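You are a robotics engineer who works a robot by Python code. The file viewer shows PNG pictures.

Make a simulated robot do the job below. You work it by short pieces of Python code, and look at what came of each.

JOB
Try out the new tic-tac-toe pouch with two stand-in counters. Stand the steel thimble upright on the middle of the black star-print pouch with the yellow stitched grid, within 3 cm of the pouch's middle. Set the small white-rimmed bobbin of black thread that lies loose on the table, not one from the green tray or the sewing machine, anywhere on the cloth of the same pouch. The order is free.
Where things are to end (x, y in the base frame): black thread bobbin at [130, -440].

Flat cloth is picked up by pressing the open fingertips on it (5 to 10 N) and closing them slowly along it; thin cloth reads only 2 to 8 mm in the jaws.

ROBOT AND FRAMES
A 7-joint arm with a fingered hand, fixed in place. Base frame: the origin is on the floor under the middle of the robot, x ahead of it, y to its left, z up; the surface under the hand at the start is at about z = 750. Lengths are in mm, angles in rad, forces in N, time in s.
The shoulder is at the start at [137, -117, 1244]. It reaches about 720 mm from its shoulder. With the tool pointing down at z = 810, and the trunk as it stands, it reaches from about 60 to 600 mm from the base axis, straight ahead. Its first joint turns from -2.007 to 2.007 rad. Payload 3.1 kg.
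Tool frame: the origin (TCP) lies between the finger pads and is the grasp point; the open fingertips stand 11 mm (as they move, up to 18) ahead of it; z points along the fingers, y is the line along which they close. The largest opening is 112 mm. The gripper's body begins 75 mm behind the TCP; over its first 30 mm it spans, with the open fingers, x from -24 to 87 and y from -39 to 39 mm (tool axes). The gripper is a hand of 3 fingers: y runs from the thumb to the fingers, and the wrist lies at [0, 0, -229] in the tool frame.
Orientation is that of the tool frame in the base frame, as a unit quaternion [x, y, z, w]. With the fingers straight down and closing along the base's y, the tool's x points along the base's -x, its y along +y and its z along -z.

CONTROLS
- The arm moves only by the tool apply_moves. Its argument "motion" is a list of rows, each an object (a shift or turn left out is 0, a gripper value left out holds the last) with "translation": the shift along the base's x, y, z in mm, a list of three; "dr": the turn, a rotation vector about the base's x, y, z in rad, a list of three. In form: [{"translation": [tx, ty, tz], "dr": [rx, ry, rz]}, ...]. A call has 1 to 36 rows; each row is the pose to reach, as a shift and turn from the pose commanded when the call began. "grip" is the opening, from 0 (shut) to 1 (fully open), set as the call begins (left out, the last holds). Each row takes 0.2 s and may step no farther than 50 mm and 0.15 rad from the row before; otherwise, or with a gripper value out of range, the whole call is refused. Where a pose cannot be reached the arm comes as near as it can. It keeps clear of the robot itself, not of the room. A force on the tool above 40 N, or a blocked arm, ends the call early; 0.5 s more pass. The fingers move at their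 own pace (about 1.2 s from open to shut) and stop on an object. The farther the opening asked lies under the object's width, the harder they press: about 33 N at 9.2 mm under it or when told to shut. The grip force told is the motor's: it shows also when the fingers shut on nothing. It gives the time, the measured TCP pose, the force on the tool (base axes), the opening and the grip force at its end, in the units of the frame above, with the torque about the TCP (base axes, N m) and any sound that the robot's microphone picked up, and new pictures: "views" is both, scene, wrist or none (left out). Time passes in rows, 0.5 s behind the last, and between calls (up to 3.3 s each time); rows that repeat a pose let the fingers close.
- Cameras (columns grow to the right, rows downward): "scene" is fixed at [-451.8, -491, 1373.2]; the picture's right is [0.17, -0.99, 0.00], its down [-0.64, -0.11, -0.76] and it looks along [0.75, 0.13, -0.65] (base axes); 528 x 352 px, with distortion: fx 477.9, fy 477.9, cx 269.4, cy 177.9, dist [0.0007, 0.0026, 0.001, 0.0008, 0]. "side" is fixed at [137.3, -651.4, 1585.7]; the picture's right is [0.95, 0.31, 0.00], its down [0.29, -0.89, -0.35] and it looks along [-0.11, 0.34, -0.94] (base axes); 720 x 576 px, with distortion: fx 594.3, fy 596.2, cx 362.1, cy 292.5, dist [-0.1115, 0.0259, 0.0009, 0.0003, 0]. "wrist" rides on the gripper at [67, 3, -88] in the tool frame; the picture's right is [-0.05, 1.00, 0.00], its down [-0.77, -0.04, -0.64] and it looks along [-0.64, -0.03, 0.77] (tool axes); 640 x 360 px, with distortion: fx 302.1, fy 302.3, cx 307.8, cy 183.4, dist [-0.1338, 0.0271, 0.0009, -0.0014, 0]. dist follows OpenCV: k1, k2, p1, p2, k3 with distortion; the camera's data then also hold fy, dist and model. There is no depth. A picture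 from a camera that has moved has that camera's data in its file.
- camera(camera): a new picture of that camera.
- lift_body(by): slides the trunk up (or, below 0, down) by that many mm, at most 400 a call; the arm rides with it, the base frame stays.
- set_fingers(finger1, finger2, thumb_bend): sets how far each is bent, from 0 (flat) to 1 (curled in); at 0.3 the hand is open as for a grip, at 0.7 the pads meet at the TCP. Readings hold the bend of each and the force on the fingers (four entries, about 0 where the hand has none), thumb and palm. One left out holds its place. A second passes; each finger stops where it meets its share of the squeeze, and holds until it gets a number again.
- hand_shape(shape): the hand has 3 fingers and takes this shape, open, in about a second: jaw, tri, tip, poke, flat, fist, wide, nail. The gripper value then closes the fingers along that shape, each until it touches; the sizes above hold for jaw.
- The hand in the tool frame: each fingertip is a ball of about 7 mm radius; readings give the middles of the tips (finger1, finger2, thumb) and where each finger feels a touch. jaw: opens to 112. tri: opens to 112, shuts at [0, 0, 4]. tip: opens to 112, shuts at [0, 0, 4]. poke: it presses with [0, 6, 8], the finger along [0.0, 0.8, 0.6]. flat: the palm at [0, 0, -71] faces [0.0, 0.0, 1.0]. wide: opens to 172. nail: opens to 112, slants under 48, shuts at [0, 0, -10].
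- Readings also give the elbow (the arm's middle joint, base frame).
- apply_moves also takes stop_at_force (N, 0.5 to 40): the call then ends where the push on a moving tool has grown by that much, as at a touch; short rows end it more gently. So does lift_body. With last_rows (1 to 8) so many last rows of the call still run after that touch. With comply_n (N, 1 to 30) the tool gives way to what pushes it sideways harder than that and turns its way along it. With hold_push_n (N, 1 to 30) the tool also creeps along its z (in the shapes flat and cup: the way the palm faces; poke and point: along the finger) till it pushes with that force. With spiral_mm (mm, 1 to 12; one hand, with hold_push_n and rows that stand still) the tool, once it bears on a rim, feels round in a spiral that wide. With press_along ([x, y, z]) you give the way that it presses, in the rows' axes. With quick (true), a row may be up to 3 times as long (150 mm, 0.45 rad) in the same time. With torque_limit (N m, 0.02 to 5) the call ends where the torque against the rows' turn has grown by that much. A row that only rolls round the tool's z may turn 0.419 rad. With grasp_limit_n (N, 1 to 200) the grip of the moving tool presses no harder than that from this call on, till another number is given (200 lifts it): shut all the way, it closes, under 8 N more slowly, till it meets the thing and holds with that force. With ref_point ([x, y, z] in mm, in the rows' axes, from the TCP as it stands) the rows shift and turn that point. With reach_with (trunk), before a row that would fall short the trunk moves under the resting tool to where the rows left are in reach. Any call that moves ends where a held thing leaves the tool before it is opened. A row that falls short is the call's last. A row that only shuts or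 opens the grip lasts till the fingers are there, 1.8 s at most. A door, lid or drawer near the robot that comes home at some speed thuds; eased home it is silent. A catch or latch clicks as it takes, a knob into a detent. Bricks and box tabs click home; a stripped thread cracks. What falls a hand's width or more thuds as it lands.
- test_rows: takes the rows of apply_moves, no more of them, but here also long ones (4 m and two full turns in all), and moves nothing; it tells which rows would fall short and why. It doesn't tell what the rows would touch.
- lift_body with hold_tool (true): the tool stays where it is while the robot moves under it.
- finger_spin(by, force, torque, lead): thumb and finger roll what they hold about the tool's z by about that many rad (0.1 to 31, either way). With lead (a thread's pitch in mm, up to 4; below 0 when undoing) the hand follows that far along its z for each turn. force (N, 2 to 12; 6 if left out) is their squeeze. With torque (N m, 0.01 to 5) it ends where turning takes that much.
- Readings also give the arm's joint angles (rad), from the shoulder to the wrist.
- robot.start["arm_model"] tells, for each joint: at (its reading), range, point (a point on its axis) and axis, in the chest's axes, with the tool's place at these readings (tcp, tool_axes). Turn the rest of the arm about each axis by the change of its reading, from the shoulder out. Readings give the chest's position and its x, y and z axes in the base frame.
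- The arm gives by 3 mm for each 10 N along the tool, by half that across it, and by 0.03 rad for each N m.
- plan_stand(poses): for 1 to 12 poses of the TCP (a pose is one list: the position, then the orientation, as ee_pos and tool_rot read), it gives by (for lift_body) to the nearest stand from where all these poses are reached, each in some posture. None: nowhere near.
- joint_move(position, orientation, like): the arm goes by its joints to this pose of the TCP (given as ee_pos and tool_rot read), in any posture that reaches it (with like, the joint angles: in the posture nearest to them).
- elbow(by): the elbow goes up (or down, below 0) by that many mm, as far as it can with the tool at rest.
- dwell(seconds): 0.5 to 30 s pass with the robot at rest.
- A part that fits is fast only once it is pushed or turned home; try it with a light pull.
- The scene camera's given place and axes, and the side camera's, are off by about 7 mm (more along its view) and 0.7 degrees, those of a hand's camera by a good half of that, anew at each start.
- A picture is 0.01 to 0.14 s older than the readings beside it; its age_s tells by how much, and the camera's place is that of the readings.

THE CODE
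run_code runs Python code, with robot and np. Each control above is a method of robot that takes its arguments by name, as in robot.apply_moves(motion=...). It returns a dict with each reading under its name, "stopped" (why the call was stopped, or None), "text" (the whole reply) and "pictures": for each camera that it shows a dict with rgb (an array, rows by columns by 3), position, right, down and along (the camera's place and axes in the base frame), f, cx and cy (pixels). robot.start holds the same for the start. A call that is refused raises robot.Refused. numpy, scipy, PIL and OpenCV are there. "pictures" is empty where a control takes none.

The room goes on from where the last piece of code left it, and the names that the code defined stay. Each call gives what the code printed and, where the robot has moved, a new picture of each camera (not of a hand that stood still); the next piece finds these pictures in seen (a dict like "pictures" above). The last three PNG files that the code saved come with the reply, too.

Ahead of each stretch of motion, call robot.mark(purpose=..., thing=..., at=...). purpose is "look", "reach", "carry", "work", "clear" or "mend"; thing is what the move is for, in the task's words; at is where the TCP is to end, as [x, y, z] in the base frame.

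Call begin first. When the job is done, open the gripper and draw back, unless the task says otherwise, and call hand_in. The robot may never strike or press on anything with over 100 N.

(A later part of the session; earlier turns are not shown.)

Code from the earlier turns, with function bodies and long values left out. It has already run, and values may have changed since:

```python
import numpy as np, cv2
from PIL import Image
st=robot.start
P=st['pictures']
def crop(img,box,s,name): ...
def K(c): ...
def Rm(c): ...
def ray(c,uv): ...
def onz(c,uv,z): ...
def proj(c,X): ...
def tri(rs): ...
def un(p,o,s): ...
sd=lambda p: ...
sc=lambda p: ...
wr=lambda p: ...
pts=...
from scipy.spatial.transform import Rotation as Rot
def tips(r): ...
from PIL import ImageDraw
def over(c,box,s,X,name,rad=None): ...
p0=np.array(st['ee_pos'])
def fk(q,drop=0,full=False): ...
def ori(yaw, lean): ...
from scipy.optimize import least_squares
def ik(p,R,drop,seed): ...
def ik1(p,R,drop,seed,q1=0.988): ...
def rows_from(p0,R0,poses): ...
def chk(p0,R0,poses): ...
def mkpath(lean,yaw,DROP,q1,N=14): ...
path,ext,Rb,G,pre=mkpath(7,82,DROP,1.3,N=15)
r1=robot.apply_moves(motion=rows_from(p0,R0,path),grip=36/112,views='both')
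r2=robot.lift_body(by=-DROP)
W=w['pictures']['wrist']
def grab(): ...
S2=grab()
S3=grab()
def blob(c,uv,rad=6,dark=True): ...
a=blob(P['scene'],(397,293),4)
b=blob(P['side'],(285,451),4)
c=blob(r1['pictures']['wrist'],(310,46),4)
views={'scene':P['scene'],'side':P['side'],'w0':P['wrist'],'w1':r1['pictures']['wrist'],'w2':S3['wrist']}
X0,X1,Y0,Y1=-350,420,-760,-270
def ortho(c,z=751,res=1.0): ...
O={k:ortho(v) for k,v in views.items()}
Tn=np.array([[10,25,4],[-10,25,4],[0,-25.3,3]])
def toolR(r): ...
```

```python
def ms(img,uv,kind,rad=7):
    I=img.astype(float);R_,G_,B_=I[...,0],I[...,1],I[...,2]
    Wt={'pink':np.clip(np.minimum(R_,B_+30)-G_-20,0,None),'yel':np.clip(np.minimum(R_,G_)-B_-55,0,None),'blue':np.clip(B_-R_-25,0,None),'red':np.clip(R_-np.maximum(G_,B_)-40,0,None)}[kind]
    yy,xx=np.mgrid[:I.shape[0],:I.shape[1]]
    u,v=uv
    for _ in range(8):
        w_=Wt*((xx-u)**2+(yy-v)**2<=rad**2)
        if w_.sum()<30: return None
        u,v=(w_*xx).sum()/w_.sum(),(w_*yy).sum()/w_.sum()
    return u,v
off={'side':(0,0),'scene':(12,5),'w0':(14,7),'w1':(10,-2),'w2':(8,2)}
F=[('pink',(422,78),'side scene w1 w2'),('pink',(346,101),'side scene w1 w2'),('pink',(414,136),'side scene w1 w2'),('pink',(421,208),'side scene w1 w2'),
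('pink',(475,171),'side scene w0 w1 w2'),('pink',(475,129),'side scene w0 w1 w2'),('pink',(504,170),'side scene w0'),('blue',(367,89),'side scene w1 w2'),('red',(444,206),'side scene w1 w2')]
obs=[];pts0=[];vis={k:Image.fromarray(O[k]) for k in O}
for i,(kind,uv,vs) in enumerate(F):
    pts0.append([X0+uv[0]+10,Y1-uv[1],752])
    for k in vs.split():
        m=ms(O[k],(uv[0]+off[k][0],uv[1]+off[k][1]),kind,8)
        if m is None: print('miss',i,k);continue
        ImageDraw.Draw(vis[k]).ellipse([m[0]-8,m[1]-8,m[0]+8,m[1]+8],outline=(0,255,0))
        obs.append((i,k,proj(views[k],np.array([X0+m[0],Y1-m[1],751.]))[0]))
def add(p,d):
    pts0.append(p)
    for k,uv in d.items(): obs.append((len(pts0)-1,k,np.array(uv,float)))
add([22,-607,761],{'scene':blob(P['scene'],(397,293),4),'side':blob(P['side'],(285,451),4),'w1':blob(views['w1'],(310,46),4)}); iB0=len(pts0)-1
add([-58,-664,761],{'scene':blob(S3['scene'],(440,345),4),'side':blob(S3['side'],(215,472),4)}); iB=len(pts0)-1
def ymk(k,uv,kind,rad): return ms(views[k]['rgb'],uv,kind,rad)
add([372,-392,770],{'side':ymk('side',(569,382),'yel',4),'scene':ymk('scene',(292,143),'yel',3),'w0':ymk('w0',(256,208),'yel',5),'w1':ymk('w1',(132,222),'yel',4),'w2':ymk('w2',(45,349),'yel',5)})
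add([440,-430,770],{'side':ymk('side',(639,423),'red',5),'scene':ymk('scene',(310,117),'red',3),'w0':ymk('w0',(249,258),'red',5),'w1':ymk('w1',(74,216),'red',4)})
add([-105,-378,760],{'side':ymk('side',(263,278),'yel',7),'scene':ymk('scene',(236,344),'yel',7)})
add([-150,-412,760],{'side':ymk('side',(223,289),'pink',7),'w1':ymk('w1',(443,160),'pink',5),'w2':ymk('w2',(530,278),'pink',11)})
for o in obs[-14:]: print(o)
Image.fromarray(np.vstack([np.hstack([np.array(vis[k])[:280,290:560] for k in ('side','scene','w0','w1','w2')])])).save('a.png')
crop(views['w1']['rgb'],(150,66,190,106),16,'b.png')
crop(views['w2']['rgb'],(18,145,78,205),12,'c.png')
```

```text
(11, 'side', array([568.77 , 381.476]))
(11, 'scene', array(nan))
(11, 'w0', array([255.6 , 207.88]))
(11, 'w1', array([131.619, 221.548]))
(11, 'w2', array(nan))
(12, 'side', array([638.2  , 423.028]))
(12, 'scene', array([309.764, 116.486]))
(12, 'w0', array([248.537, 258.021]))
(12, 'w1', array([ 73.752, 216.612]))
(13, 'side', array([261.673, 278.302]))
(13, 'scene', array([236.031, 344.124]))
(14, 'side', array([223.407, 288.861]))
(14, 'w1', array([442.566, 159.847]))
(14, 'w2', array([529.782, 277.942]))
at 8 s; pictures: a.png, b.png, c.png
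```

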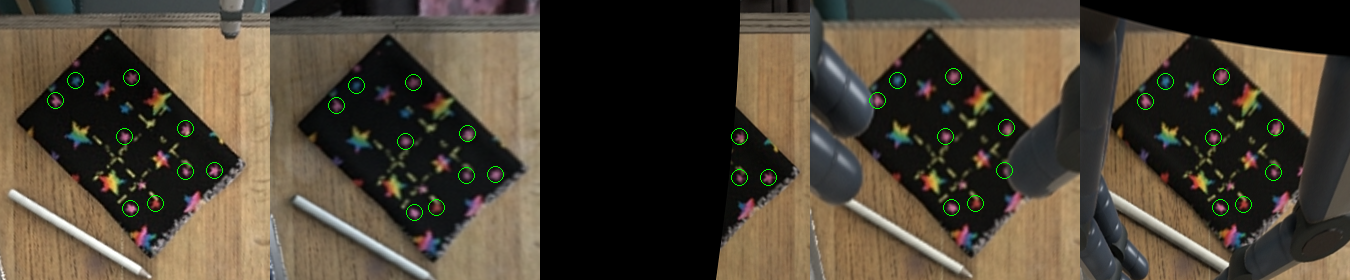

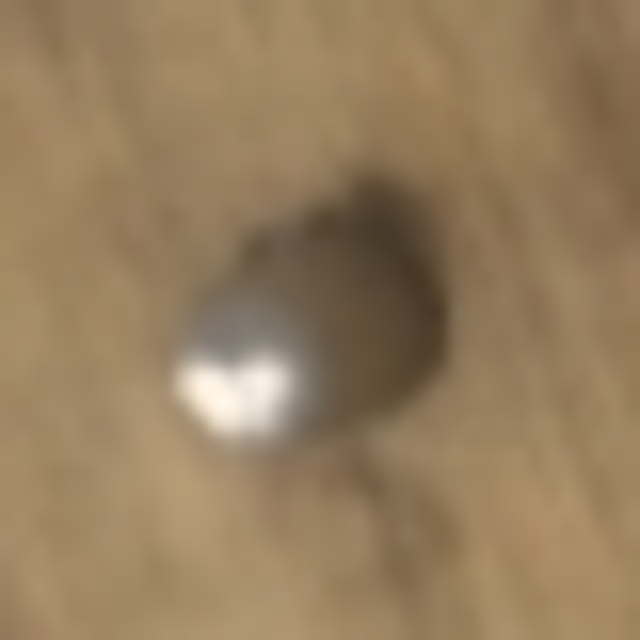

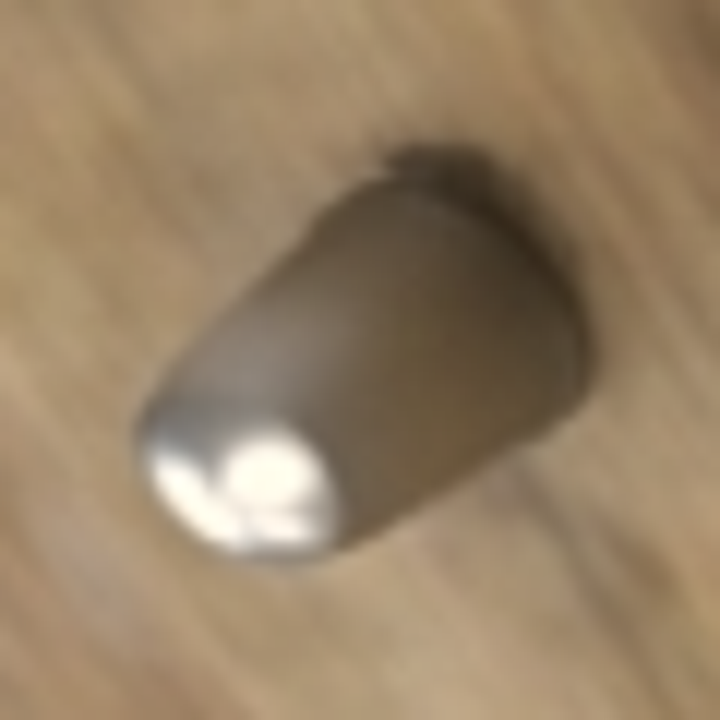

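```python
obs=[o for o in obs if np.ndim(o[2])==1]
add([216,-592,772],{'side':un((325,335),(404,468),16),'scene':un((335,258),(366,187),16),'w0':wr((253,438)),'w1':un((245,375),(150,66),16),'w2':un((238,488),(18,145),12)}); iT=len(pts0)-1
def corr(c,x):
    M=Rm(c); d=dict(c)
    d['position']=np.array(c['position'])+M.T@x[:3]
    M2=Rot.from_rotvec(x[3:]).as_matrix()@M
    d['right'],d['down'],d['along']=M2
    return d
def ortho_fix(c):
    U,_,Vt=np.linalg.svd(Rm(c)); d=dict(c); d['right'],d['down'],d['along']=U@Vt; return d
tipobs=[('w2',np.array(r2['ee_pos'])+toolR(r2)@t,un(p,(200,110),6)) for t,p in zip(Tn,[(1008,246),(992,482),(236,403)])]
T0n=np.array([[10,63,4],[-10,63,4],[0,-63.5,3]])
tipobs+=[('w0',p0+toolR(st)@T0n[2],un((180,247),(90,100),3)),('w0',p0+toolR(st)@T0n[0],un((1123,147),(90,100),3)),
 ('side',p0+toolR(st)@T0n[2],un((352,570),(420,230),10)),('scene',p0+toolR(st)@T0n[2],un((880,524),(175,60),9)),('scene',p0+toolR(st)@T0n[0],un((163,495),(175,60),9))]
wk=['w0','w1','w2']
def cams(x):
    out={'scene':corr(views['scene'],x[0:6]),'side':corr(views['side'],x[6:12])}
    for j,k in enumerate(wk): out[k]=corr(views[k],x[12:18]+x[18+6*j:24+6*j])
    return out
NC=18+6*len(wk)
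def res(x):
    C=cams(x); Pn=x[NC:].reshape(-1,3); r=[]
    for i,k,uv in obs: r+=list((proj(C[k],Pn[i])[0]-uv)/(0.4 if i!=iT else 0.8))
    for k,X,uv in tipobs: r+=list((proj(C[k],X)[0]-np.array(uv))/(1.5 if k[0]=='w' else 1.0))
    sg=np.r_[[5,5,8],[.008]*3,[5,5,8],[.008]*3,[3,3,4],[.005]*3,([.7]*3+[.0015]*3)*len(wk)]
    return np.r_[r,x[:NC]/sg]
sol=least_squares(res,np.r_[np.zeros(NC),np.ravel(pts0)],loss='soft_l1',x_scale='jac')
xs=sol.x;print(xs[:NC].reshape(-1,6));Pn=xs[NC:].reshape(-1,3);print(Pn)
C=cams(xs)
print('rms',np.sqrt(np.mean(sol.fun**2)))
for k,X,uv in tipobs: print(k,proj(C[k],X)[0]-np.array(uv))
print([(i,k,np.round(proj(C[k],Pn[i])[0]-uv,1)) for i,k,uv in obs if np.abs(proj(C[k],Pn[i])[0]-uv).max()>0.9])
cs=np.array([onz(C['side'],sd(pts[k][0]),752) for k in ('c1','c2','c3','c4')]);print(cs,cs.mean(0))
cs=np.array([onz(C['scene'],sc(pts[k][1]),752) for k in ('c1','c2','c3','c4')]);print(cs,cs.mean(0))
```

```text
[[-3.086 -0.609 -5.033 -0.    -0.004 -0.014]
 [ 6.446  0.136 -3.771  0.005 -0.    -0.007]
 [ 1.344 -1.495 -5.575 -0.001 -0.001 -0.005]
 [-0.098 -0.719 -0.191 -0.001 -0.     0.   ]
 [ 0.249  0.109  0.374  0.    -0.001 -0.   ]
 [-0.071  0.361 -0.262  0.     0.001 -0.   ]]
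[[  79.937 -352.055  755.83 ]
 [   3.992 -373.984  754.536]
 [  72.418 -410.235  753.859]
 [  78.233 -482.128  755.545]
 [ 133.016 -445.279  753.752]
 [ 132.912 -403.546  756.145]
 [ 161.638 -444.63   754.617]
 [  24.002 -353.908  754.261]
 [ 102.529 -477.059  753.513]
 [  18.222 -608.062  762.581]
 [ -63.114 -663.802  762.196]
 [ 367.186 -400.879  775.34 ]
 [ 473.537 -429.633  775.334]
 [-103.085 -379.519  758.563]
 [-152.812 -412.602  757.395]
 [ 211.746 -596.735  771.274]]
rms 0.4377882248619635
w2 [ 0.627 -0.369]
w2 [-0.198  0.218]
w2 [2.313 1.431]
w0 [0.111 0.839]
w0 [-2.202 -0.932]
side [ 0.568 -0.514]
scene [-0.329 -0.505]
scene [-0.309  0.303]
[(4, 'w1', array([-0.9, -0. ])), (15, 'side', array([ 0.8, -1.1]))]
[[  56.416 -301.604  752.   ]
 [ -35.501 -392.741  752.   ]
 [  98.181 -530.644  752.   ]
 [ 193.577 -436.375  752.   ]] [  78.168 -415.341  752.   ]
[[  57.794 -302.876  752.   ]
 [ -34.078 -392.859  752.   ]
 [  99.708 -532.449  752.   ]
 [ 194.936 -438.712  752.   ]] [  79.59  -416.724  752.   ]
at 8 s; pictures: none, as the robot has not moved
```

```python
xw=xs[12:18]
cmdp=pre.copy(); cmdR=Rb
cur=r2
print(cmdp,cur['ee_pos'],(Rot.from_quat(cur['tool_rot'])*cmdR.inv()).as_rotvec())
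def ori2(yaw,lean,phi): return ori(yaw,lean)*Rot.from_euler('z',-phi,degrees=True)
def smooth(u): return 0.4*u+0.6*(3*u*u-2*u**3)
def interp(pa,Ra,pb,Rb_,N,f=smooth):
    dr=(Rb_*Ra.inv()).as_rotvec()
    return [(pa+(pb-pa)*f(i/N),Rot.from_rotvec(dr*f(i/N))*Ra) for i in range(1,N+1)]
ZT=751.5
B=np.array([-63.1,-663.8])
def graspB(R,B,zt=ZT):
    M=R.as_matrix()
    Tc=np.array([[10,16,4],[-10,16,4],[0,-16,3]])
    h=(Tc@M.T)[:,2]
    c=M@np.array([0,1.5,3.5])
    return np.array([B[0]-c[0],B[1]-c[1],zt+7-h.min()]),h-h.min()+7
for lean in (17,18,18.5,19,20,21):
    R=ori2(79.5,lean,16); G,h=graspB(R,B); z=R.as_matrix()[:,2]
    pr=G-z*40
    path=interp(cmdp,cmdR,pr,R,6)+[(G-z*20,R),(G,R),(G+[0,0,-2],R),(G+[0,-3,-2],R)]
    qq,e=ik(G,R,228,np.array([1.7,0,1.5,.4,0,.9,1.5]))
    print(lean,G,h,qq,round(e,2),robot.test_rows(motion=rows_from(cmdp,cmdR,path))['text'].split('\n')[0][:150])
```

```text
[  25.639 -601.002  826.793] [23.9, -599.8, 826.9] [ 0.004 -0.002  0.001]
17 [ -61.424 -662.668  763.846] [12.621  7.     8.188] [ 1.751 -0.     1.545  0.288 -0.001  1.007  1.295] 2.94 would fall short: row 10 (row 10: the arm can't take that pose from this posture; short by 4.0 mm and 0.0 rad; the last pose is in reach with the trun
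18 [ -61.413 -662.613  763.912] [12.941  7.     8.196] [ 1.754 -0.004  1.524  0.334 -0.001  0.969  1.296] 0.01 every row is in reach
18.5 [ -61.408 -662.585  763.944] [13.1  7.   8.2] [ 1.762 -0.015  1.459  0.47  -0.003  0.889  1.299] 0.0 every row is in reach
19 [ -61.403 -662.558  763.976] [13.259  7.     8.203] [ 1.767 -0.021  1.426  0.542 -0.003  0.843  1.301] 0.0 every row is in reach
20 [ -61.393 -662.504  764.038] [13.575  7.     8.211] [ 1.774 -0.031  1.38   0.643 -0.005  0.77   1.305] 0.0 every row is in reach
21 [ -61.383 -662.45   764.099] [13.89   7.     8.217] [ 1.781 -0.04   1.345  0.721 -0.007  0.709  1.308] 0.0 every row is in reach
at 8 s; pictures: scene, wrist, side
```

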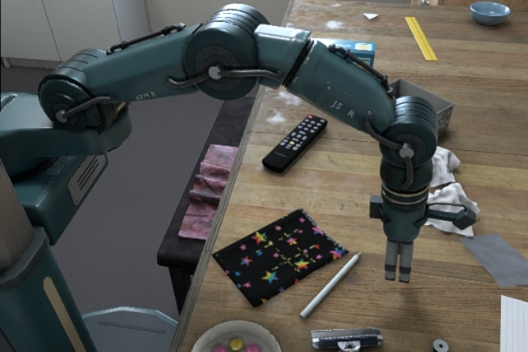

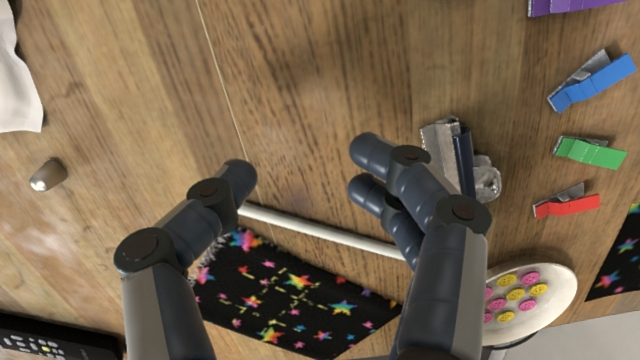

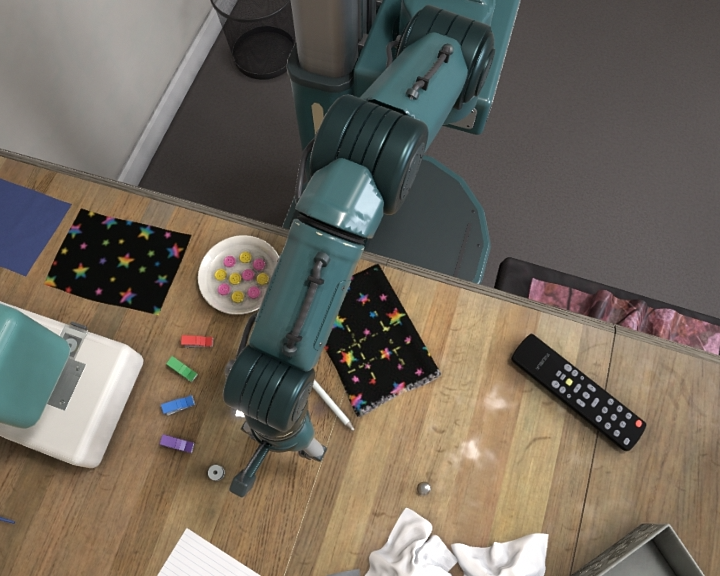

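```python
Rg=ori2(79.5,19,16); Gg,h=graspB(Rg,B); zg=Rg.as_matrix()[:,2]
def go(poses,**kw):
    global cmdp,cmdR,cur
    r=robot.apply_moves(motion=rows_from(cmdp,cmdR,poses),**kw)
    cur=r
    if r['stopped'] is None: cmdp,cmdR=poses[-1][0].copy(),poses[-1][1]
    print(r['text']); print('stopped',r['stopped'],'cmd',cmdp)
    return r
robot.mark(purpose='reach',thing='black thread bobbin',at=[float(x) for x in Gg])
path=interp(cmdp,cmdR,Gg-zg*32,Rg,6); print(chk(cmdp,cmdR,path))
r3=go(path,views='both')
W3=corr(r3['pictures']['wrist'],xw)
print(proj(W3,np.array([*B,762.2])))
over(W3,(200,70,420,230),6,np.array([*B,762.2]),'a.png',10.25)
```

```text
(np.float64(22.08361416342206), 0.06664883431002841)
time_s: 10.1
ee_pos: [-59.0, -649.7, 794.9]
tool_rot: [0.729, -0.664, 0.087, 0.137]
contact_force: [-0.7, 0.0, -0.2]
wrist_torque: [0.0, 0.02, 0.0]
grip_width: 36.2
gripper_force: 0.1
shape: jaw
bend: [0.57, 0.57, 0.57]
finger forces: [0.0, 0.1, 0.0, 0.1, 0.0, 0.0]
fingertips: [[9.6, 24.9, 3.8], [-9.2, 24.8, 3.7], [-0.5, -25.2, 2.6]]
joint angles: [1.543, 0.272, 1.21, 0.841, 0.03, 0.763, 1.215]
elbow: [9.8, -365.5, 1087.2]
joints allow a turn about the tool's z of: [1.745, -4.363]
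trunk travel left (down, up): [-611.0, 379.0]
chest position: [0.5, -2.8, 1035.8]
chest axes: [[1.0, 0.0, 0.0012], [0.0, 1.0, 0.0022], [-0.0012, -0.0022, 1.0]]
stopped None cmd [ -59.505 -652.314  794.232]
[[308.765 126.777]]
at 10 s; pictures: scene, wrist, side, a.png
```

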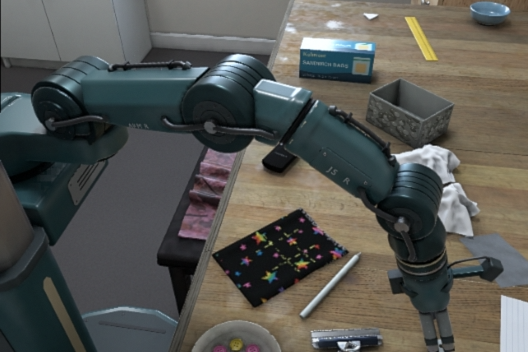

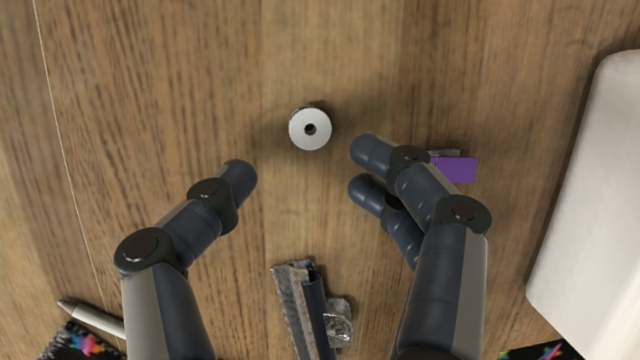

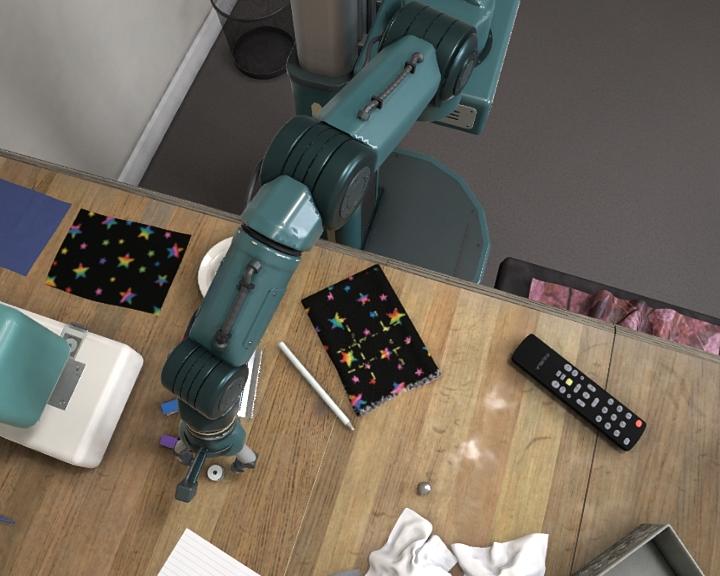

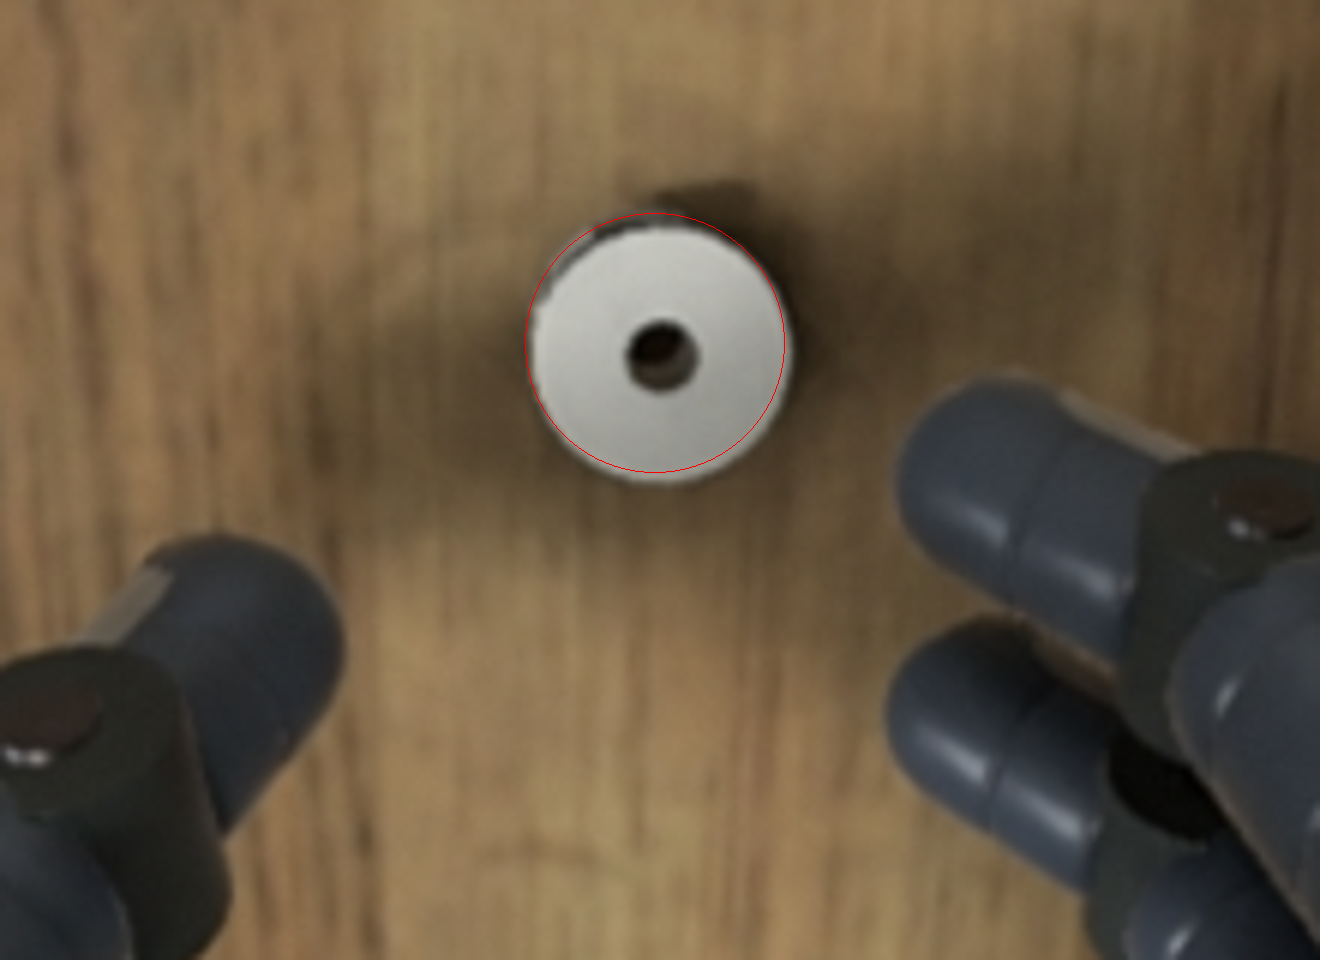

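```python
Bn=onz(W3,un((661,355),(200,70),6),762.2); print(Bn)
offs=np.array(cur['ee_pos'])-cmdp; print(offs,(Rot.from_quat(cur['tool_rot'])*cmdR.inv()).as_rotvec())
Gg,h=graspB(Rg,Bn[:2]); Gg=Gg+0.7*Rg.as_matrix()[:,0]*[1,1,0]
Gc=Gg-offs
a=Gc+[0,0,3.5]-zg*0
path=[(cmdp+(a-cmdp)*s,Rg) for s in (0.18,0.36,0.54,0.7,0.84,0.94,1.0)]+[(Gc+[0,0,d],Rg) for d in (2.5,1.5,0.7,0,-0.7,-1.4,-2.1,-2.8,-3.5)]
t=robot.test_rows(motion=rows_from(cmdp,cmdR,path))['text'];print(t); assert t.startswith('every')
r4=go(path,grip=31/112,stop_at_force=2.0,views='wrist')
print(tips(r4),Gg)
W4=corr(r4['pictures']['wrist'],xw)
over(W4,(200,100,440,260),5,np.array([*Bn[:2],762.2]),'a.png',10.25)
```

```text
[ -63.613 -662.862  762.2  ]
[0.505 2.614 0.668] [ 0.005 -0.005 -0.002]
every row is in reach
fingertips at the last pose, as now bent (base frame): [[-87.0, -676.0, 762.0], [-89.0, -657.0, 755.0], [-38.0, -662.0, 755.0]]
time_s: 13.3
ee_pos: [-63.2, -664.6, 765.0]
tool_rot: [0.729, -0.664, 0.087, 0.137]
contact_force: [0.1, 0.9, 0.4]
wrist_torque: [-0.01, -0.02, -0.03]
grip_width: 31.7
gripper_force: 0.0
shape: jaw
bend: [0.59, 0.59, 0.59]
finger forces: [0.1, 0.0, 0.0, 0.0, 0.2, 0.1]
fingertips: [[10.1, 22.5, 3.5], [-9.9, 22.0, 3.7], [0.1, -22.6, 3.4]]
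joint angles: [1.639, 0.15, 1.419, 0.545, 0.017, 0.848, 1.25]
elbow: [-2.4, -370.6, 1039.5]
joints allow a turn about the tool's z of: [1.745, -4.363]
trunk travel left (down, up): [-613.0, 377.0]
chest position: [0.4, -2.9, 1035.8]
chest axes: [[1.0, 0.0, 0.0013], [0.0, 1.0, 0.0022], [-0.0013, -0.0022, 1.0]]
stopped in row 13: the force on the tool changed by as much as was asked; the commanded pose now lies on the row's line, as far along as the tool got
stopped stopped in row 13: the force on the tool changed by as much as was asked; the commanded pose now lies on the row's line, as far along as the tool got cmd [ -59.505 -652.314  794.232]
[[ -84.713 -677.042  766.705]
 [ -86.265 -658.155  760.289]
 [ -40.93  -663.972  759.905]] [ -61.843 -662.281  763.976]
at 13 s; pictures: scene, wrist, side, a.png
```

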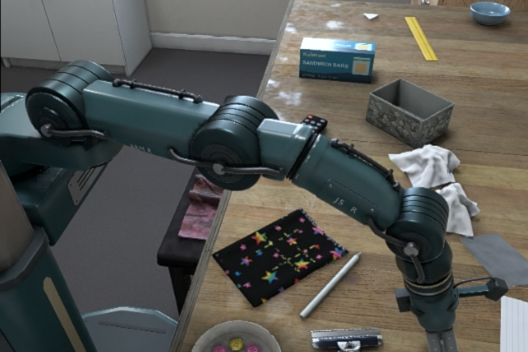

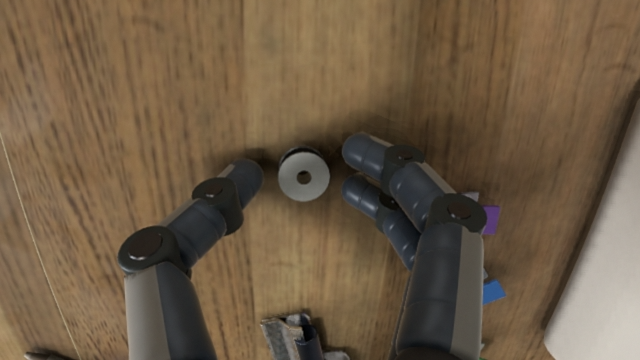

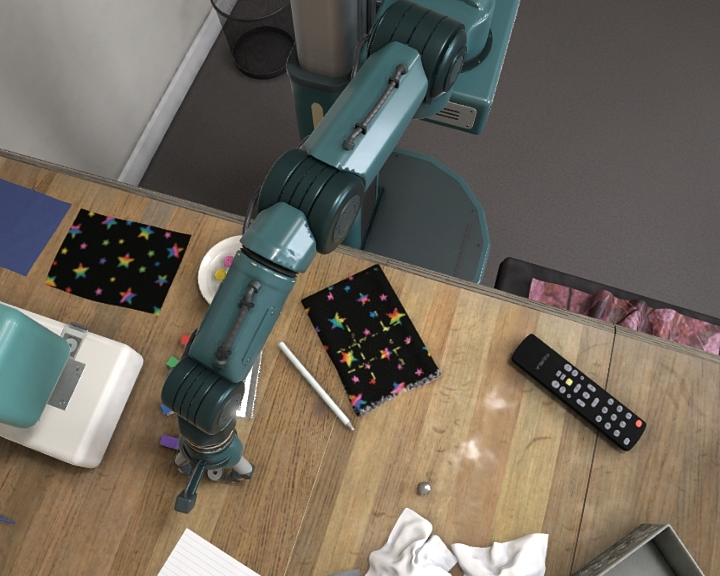

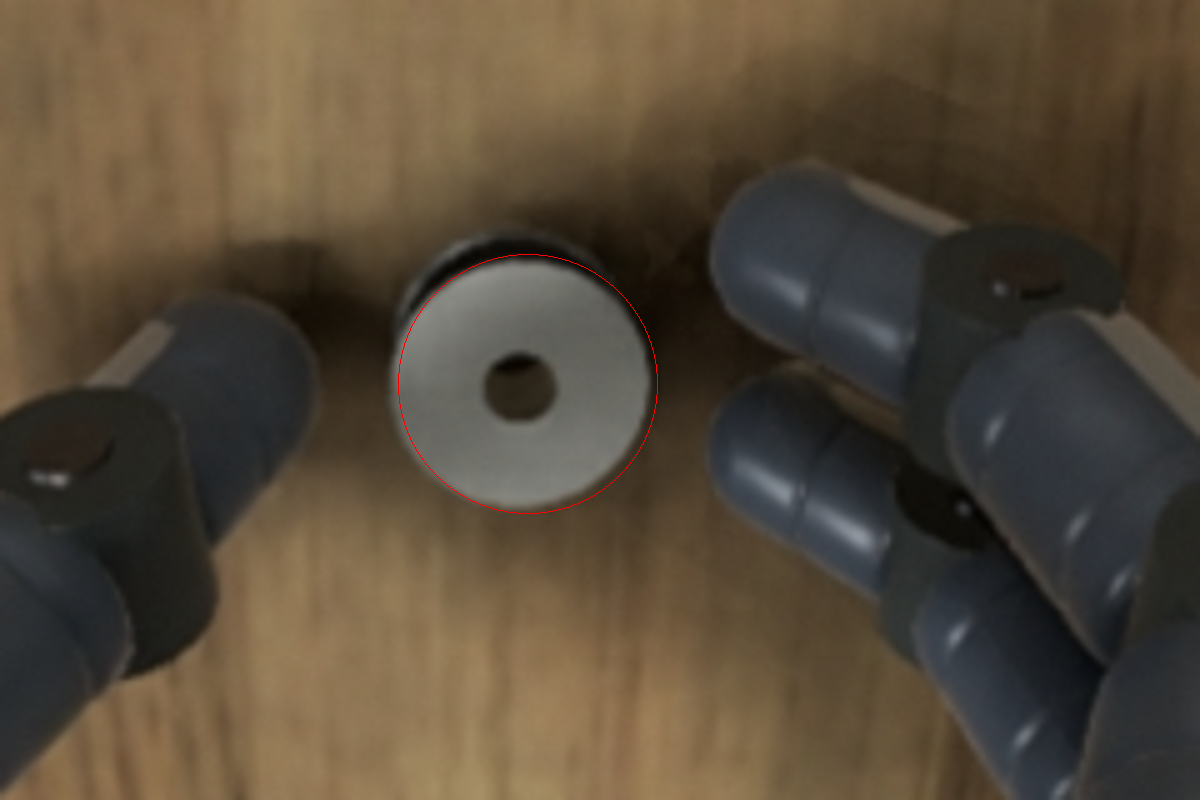

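```python
cmdp=np.array(cur['ee_pos']); 
r5=go([(cmdp+[0.3,2.0,-0.5],Rg)]*6,grip=0,grasp_limit_n=8,views='wrist')
print(tips(r5))
crop(r5['pictures']['wrist']['rgb'],(200,100,440,260),5,'a.png')
```

```text
time_s: 15.0
ee_pos: [-62.0, -661.8, 764.7]
tool_rot: [0.729, -0.664, 0.087, 0.14]
contact_force: [0.4, -0.8, 3.3]
mean force: [-0.58, -0.2, 2.64]
wrist_torque: [0.01, 0.06, 0.03]
grip_width: 12.8
gripper_force: 8.1
shape: jaw
bend: [0.66, 0.66, 0.65]
finger forces: [4.6, 3.7, 0.0, 0.0, 7.2, 0.0]
fingertips: [[10.0, 12.3, 5.5], [-10.0, 13.2, 4.5], [-0.7, -14.0, 3.2]]
touch: [[7.0, 9.0, 6.5], [-7.9, 8.6, 6.4], [0.6, -8.8, 4.0]]
joint angles: [1.62, 0.175, 1.395, 0.595, 0.019, 0.82, 1.243]
elbow: [1.4, -370.5, 1042.5]
joints allow a turn about the tool's z of: [1.745, -4.363]
trunk travel left (down, up): [-613.0, 377.0]
chest position: [0.5, -2.6, 1035.9]
chest axes: [[1.0, 0.0001, 0.0013], [-0.0001, 1.0, 0.0019], [-0.0013, -0.0019, 1.0]]
stopped None cmd [ -62.9 -662.6  764.5]
[[ -73.512 -673.967  763.718]
 [ -76.399 -654.834  758.485]
 [ -48.359 -661.063  760.214]]
at 15 s; pictures: scene, wrist, side, a.png
```

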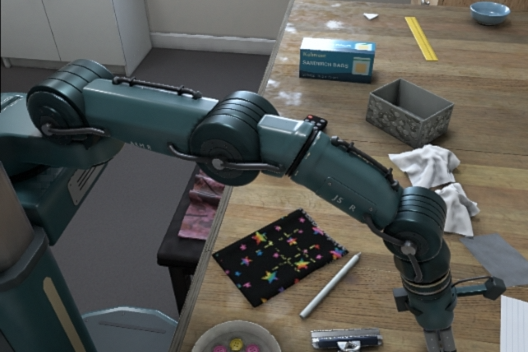

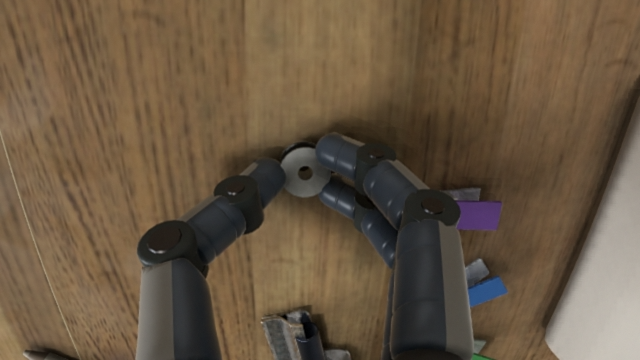

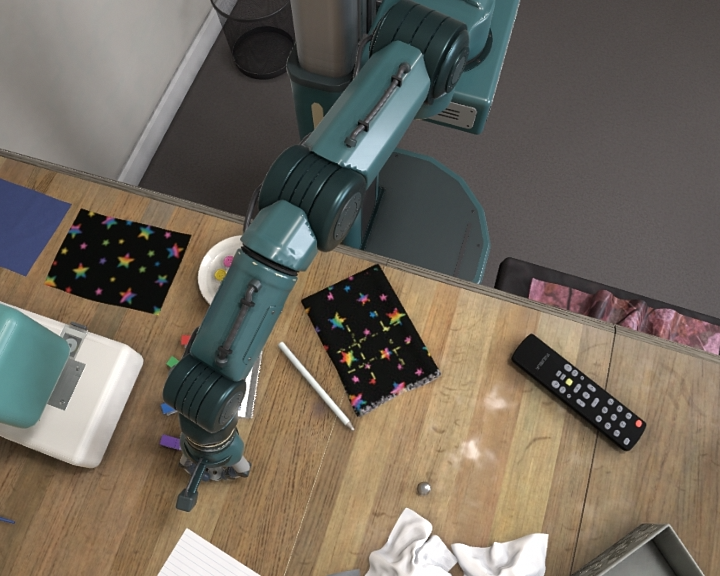

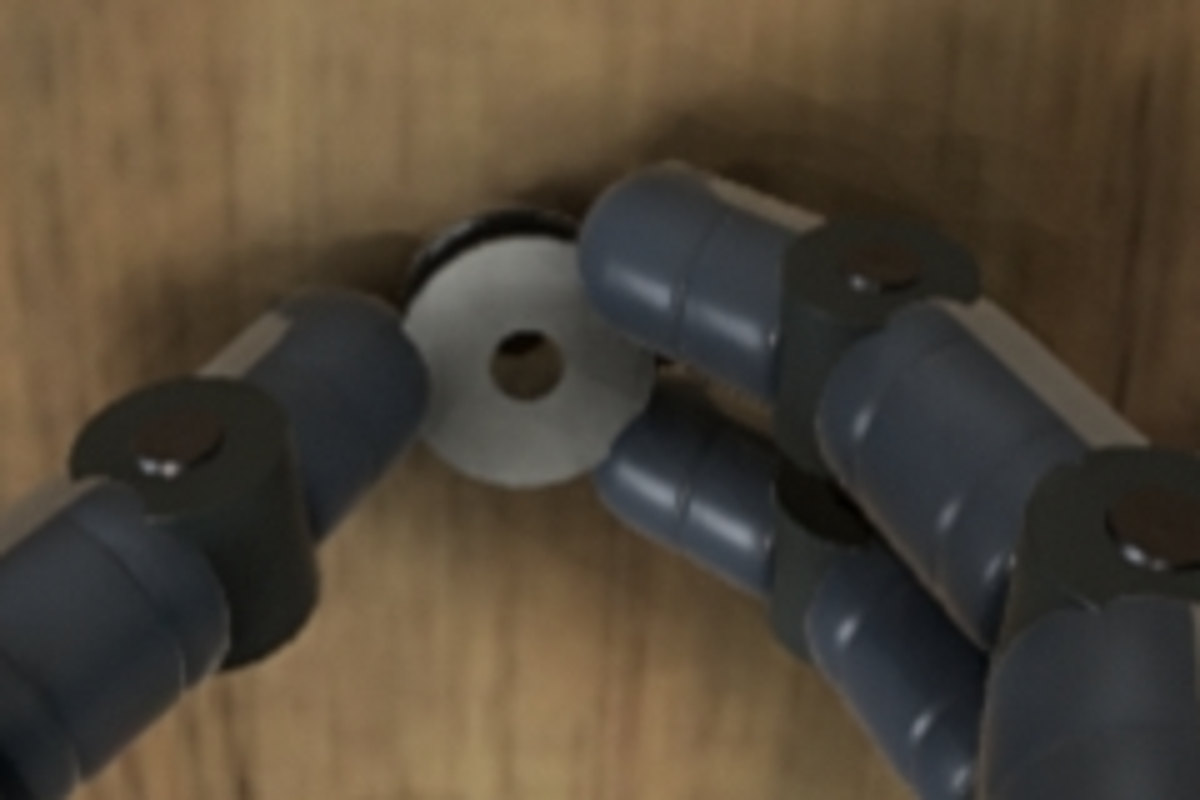

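```python
from scipy.interpolate import CubicSpline
cmdp=np.array([-62.3,-662.4,764.5])
W5=corr(r5['pictures']['wrist'],xw)
Bh=onz(W5,un((527,365),(200,100),5),762.2); print(Bh)
relB=toolR(r5).T@(np.array([Bh[0],Bh[1],752.])-np.array(r5['ee_pos'])); print(relB)
def bez(ctrl,N,f=smooth):
    ctrl=np.array(ctrl,float); out=[]
    from math import comb
    n=len(ctrl)-1
    ts=np.linspace(0,1,400); cv=sum(comb(n,k)*np.outer(ts**k*(1-ts)**(n-k),ctrl[k]) for k in range(n+1))
    L=np.r_[0,np.cumsum(np.linalg.norm(np.diff(cv,axis=0),axis=1))]
    ss=[f(i/N) for i in range(1,N+1)]
    return [np.array([np.interp(s*L[-1],L,cv[:,j]) for j in range(3)]) for s in ss],ss
def sm2(u): return 0.2*u+0.8*(3*u*u-2*u**3)
for yaw in (79.5,88,95,102):
    Rp=ori2(yaw,19,16)
    Gp=np.array([130,-440,755.])-Rp.as_matrix()@relB
    ps,ss=bez([cmdp,cmdp+[2,10,70],Gp+[-15,-20,70],Gp+[0,0,14]],15,sm2)
    dr=(Rp*Rg.inv()).as_rotvec()
    path=[(p,Rot.from_rotvec(dr*s)*Rg) for p,s in zip(ps,ss)]
    print(yaw,Gp,chk(cmdp,Rg,path),robot.test_rows(motion=rows_from(cmdp,Rg,path+[(Gp+[0,0,-4],Rp)]))['text'].split('\n')[0])
    for q1 in (1.0,1.3,1.6): print('   ',*ik1(Gp,Rp,228,np.array([1,0,.6,2,0,.2,1.3]),q1))
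print(np.array(ps))
```

```text
[ -63.818 -662.759  762.2  ]
[-3.255  0.755 12.424]
79.5 [ 131.83  -439.035  767.698] (np.float64(30.3888455928243), 0.0) every row is in reach
    [ 1.     0.53   0.669  2.277  0.516 -0.147  0.992] 1.1172737738428491e-12
    [ 1.3    0.065  0.651  2.338  0.677 -0.198  0.994] 3.9187922887271433e-13
    [ 1.6   -0.406  0.661  2.303  1.029 -0.203  0.807] 1.3961513833324634e-13
88 [ 131.667 -438.775  767.698] (np.float64(30.39663540612212), 0.01382869615632014) every row is in reach
    [ 1.     0.575  0.666  2.285  0.07  -0.141  1.251] 1.7168006139303155e-12
    [ 1.3    0.111  0.646  2.354  0.331 -0.195  1.151] 2.4700254252164544e-13
    [ 1.6   -0.365  0.653  2.328  0.669 -0.191  0.984] 1.585092752381355e-13
95 [ 131.505 -438.581  767.698] (np.float64(30.400136254968672), 0.02521703416740723) every row is in reach
    [ 1.     0.612  0.667  2.284 -0.296 -0.144  1.463] 1.2220471615740692e-13
    [ 1.3    0.15   0.644  2.361  0.055 -0.195  1.269] 1.4942927746124586e-13
    [ 1.6   -0.328  0.649  2.342  0.375 -0.187  1.123] 3.359682568592498e-12
102 [ 131.321 -438.408  767.698] (np.float64(30.4009477632094), 0.036605372178494563) every row is in reach
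    [ 1.     0.648  0.669  2.275 -0.652 -0.153  1.666] 3.2848713242056614e-13
    [ 1.3    0.19   0.645  2.359 -0.217 -0.196  1.383] 6.956259565377803e-12
    [ 1.6   -0.289  0.647  2.349  0.088 -0.187  1.253] 4.642766465858561e-12
[[ -61.402 -660.592  771.881]
 [ -56.968 -654.458  783.212]
 [ -47.61  -642.888  794.611]
 [ -34.127 -626.946  804.145]
 [ -17.662 -607.902  811.46 ]
 [   0.83  -586.778  816.597]
 [  20.529 -564.443  819.64 ]
 [  40.676 -541.699  820.659]
 [  60.54  -519.322  819.699]
 [  79.391 -498.086  816.791]
 [  96.477 -478.79   811.963]
 [ 110.993 -462.297  805.274]
 [ 122.041 -449.581  796.98 ]
 [ 128.76  -441.628  788.146]
 [ 131.321 -438.408  781.698]]
at 15 s; pictures: scene, wrist, side
```

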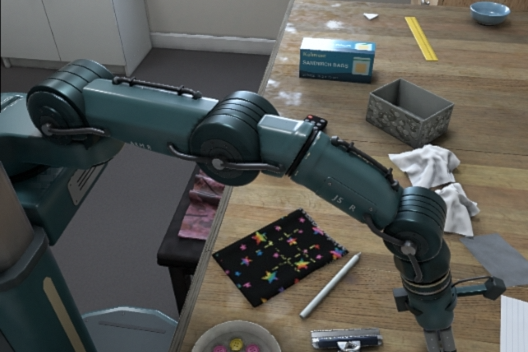

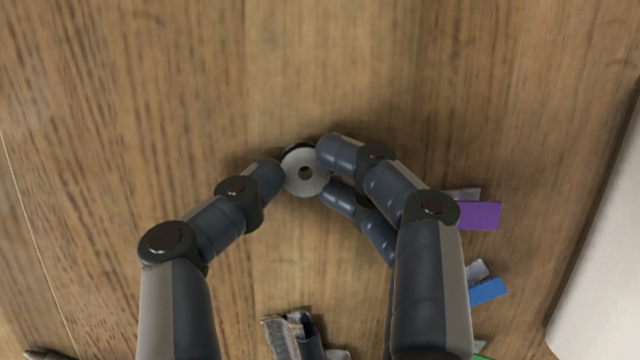

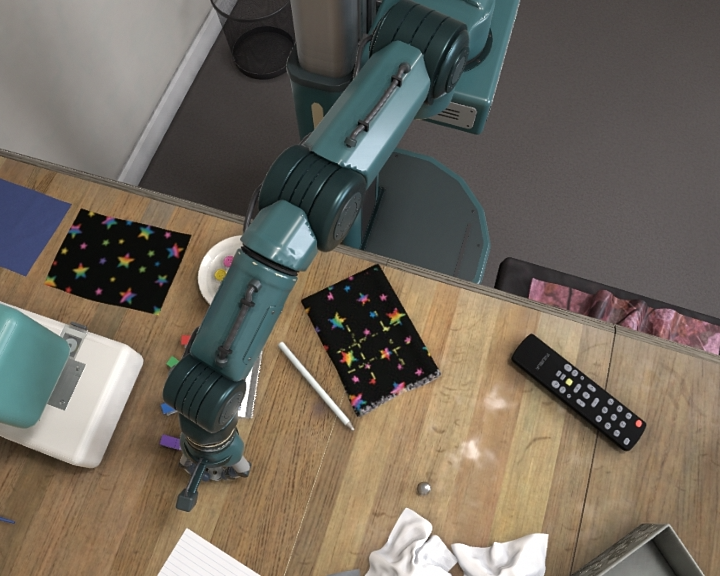

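```python
Rp=ori2(94,19,16)
Gp=np.array([130,-440,755.])-Rp.as_matrix()@relB
ps,ss=bez([cmdp,cmdp+[2,10,70],Gp+[-15,-20,65],Gp+[0,0,13]],15,lambda u:0.08*u+0.92*(3*u*u-2*u**3))
dr=(Rp*Rg.inv()).as_rotvec()
path=[(p,Rot.from_rotvec(dr*s)*Rg) for p,s in zip(ps,ss)]
t=robot.test_rows(motion=rows_from(cmdp,Rg,path+[(Gp+[0,0,-4],Rp)]))['text'];print(t);assert t.startswith('every')
cmdR=Rg
robot.mark(purpose='carry',thing='black thread bobbin',at=[float(x) for x in Gp])
r6=go(path,views='both')
crop(r6['pictures']['wrist']['rgb'],(200,100,440,260),5,'a.png')
```

```text
every row is in reach
fingertips at the last pose, as now bent (base frame): [[124.0, -452.0, 762.0], [117.0, -433.0, 757.0], [145.0, -434.0, 759.0]]
time_s: 18.4
ee_pos: [132.1, -435.9, 780.0]
tool_rot: [0.806, -0.569, 0.103, 0.127]
contact_force: [0.1, 0.2, -0.2]
wrist_torque: [0.01, 0.02, 0.0]
grip_width: 11.7
gripper_force: 5.6
shape: jaw
bend: [0.68, 0.67, 0.65]
finger forces: [1.9, 2.7, 0.0, 0.0, 3.7, 0.0]
fingertips: [[9.7, 10.1, 3.5], [-10.0, 13.2, 4.5], [-0.6, -13.0, 3.1]]
touch: [[5.7, 9.1, 11.1], [-6.4, 9.1, 5.0], [0.4, -8.1, 4.0]]
joint angles: [1.484, -0.161, 0.579, 2.389, 0.365, -0.164, 1.103]
elbow: [114.9, -292.2, 1214.6]
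joints allow a turn about the tool's z of: [2.618, -6.283]
trunk travel left (down, up): [-613.0, 377.0]
chest position: [1.3, -2.2, 1035.9]
chest axes: [[1.0, 0.0, 0.0005], [0.0, 1.0, 0.0015], [-0.0005, -0.0015, 1.0]]
stopped None cmd [ 131.53  -438.607  780.698]
at 18 s; pictures: scene, wrist, side, a.png
```

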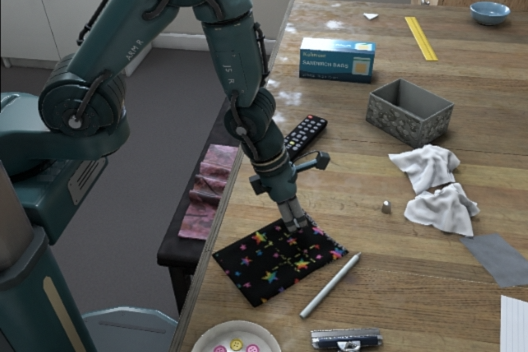

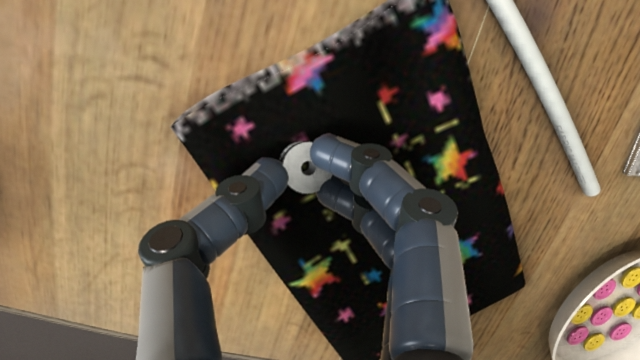

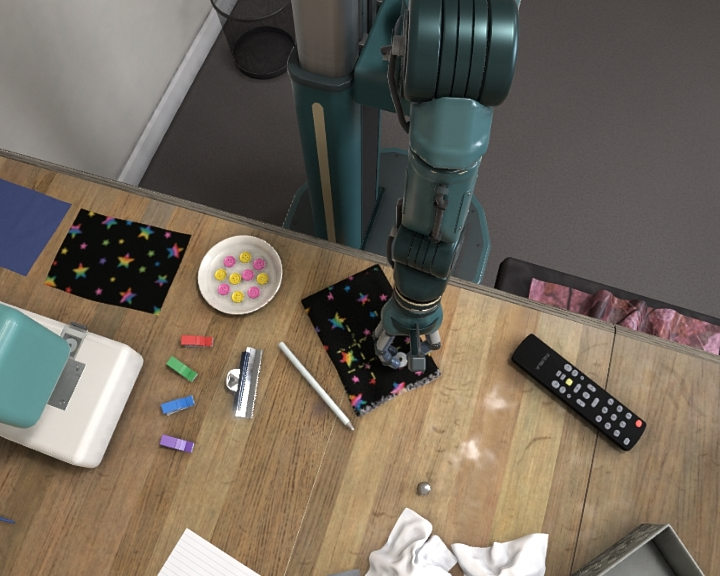

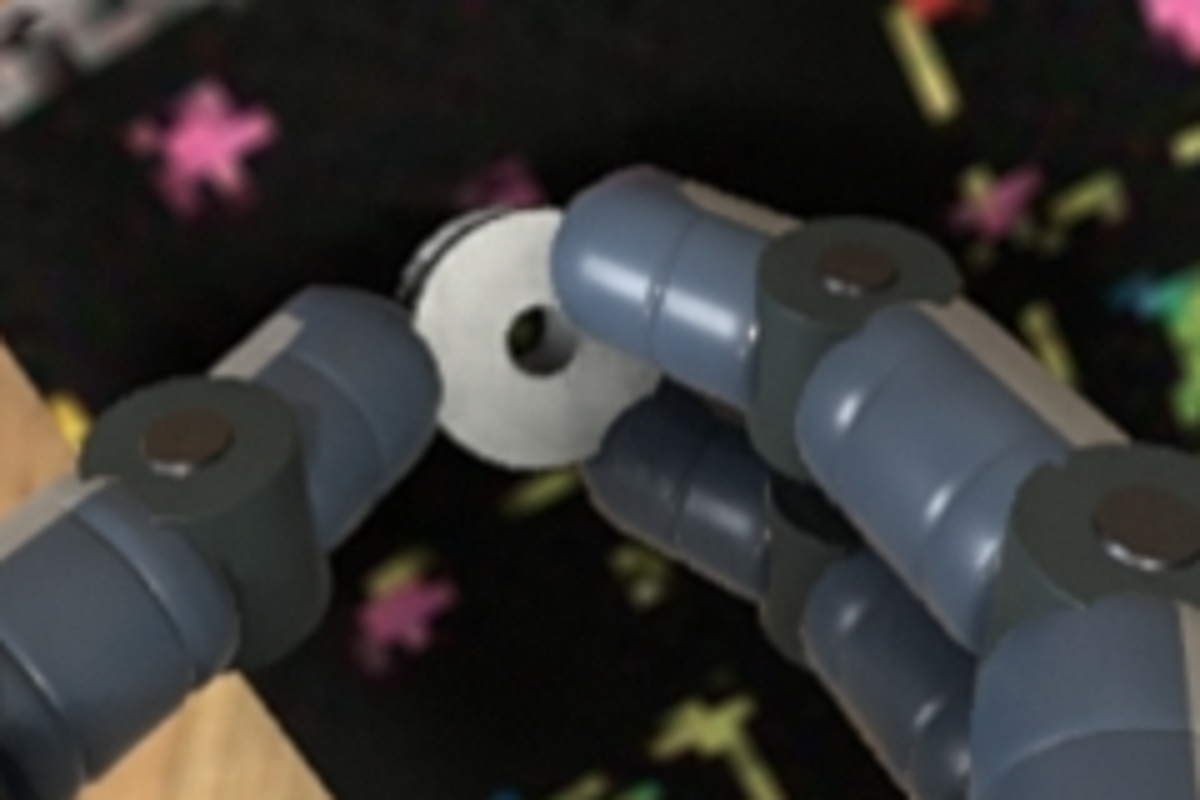

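```python
c0=cmdp.copy()
path=[(c0+[0,-min(1,d/5),-d],Rp) for d in (2.5,5,6.5,8,9,10,11,12,13,14,15,16,17)]
r7=go(path,stop_at_force=2.0,views='both')
print(tips(r7))
crop(r7['pictures']['wrist']['rgb'],(200,100,440,260),5,'a.png')
crop(r7['pictures']['scene']['rgb'],(265,200,335,260),12,'b.png')
```

```text
time_s: 21.2
ee_pos: [132.4, -439.3, 766.6]
tool_rot: [0.806, -0.568, 0.103, 0.127]
contact_force: [-0.1, 0.4, -0.2]
wrist_torque: [0.01, -0.02, 0.0]
grip_width: 12.5
gripper_force: 6.7
shape: jaw
bend: [0.68, 0.67, 0.65]
finger forces: [3.5, 3.1, 0.1, 0.0, 4.8, 0.0]
fingertips: [[9.7, 10.1, 3.5], [-10.0, 13.2, 4.5], [-0.6, -13.0, 3.1]]
touch: [[6.8, 8.7, 11.2], [-6.3, 9.5, 5.1], [-0.5, -7.7, 3.5]]
joint angles: [1.513, -0.202, 0.641, 2.367, 0.312, -0.199, 1.168]
elbow: [109.4, -300.9, 1205.4]
joints allow a turn about the tool's z of: [2.269, -6.283]
trunk travel left (down, up): [-613.0, 377.0]
chest position: [-0.6, -1.8, 1036.6]
chest axes: [[1.0, 0.0, 0.0005], [0.0, 1.0, 0.0014], [-0.0005, -0.0014, 1.0]]
stopped in row 12: the force on the tool changed by as much as was asked; the commanded pose now lies on the row's line, as far along as the tool got
stopped stopped in row 12: the force on the tool changed by as much as was asked; the commanded pose now lies on the row's line, as far along as the tool got cmd [ 131.53  -438.607  780.698]
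[[ 126.184 -452.314  767.187]
 [ 116.725 -436.094  760.394]
 [ 144.523 -435.581  762.338]]
at 21 s; pictures: scene, wrist, side, a.png, b.png
```

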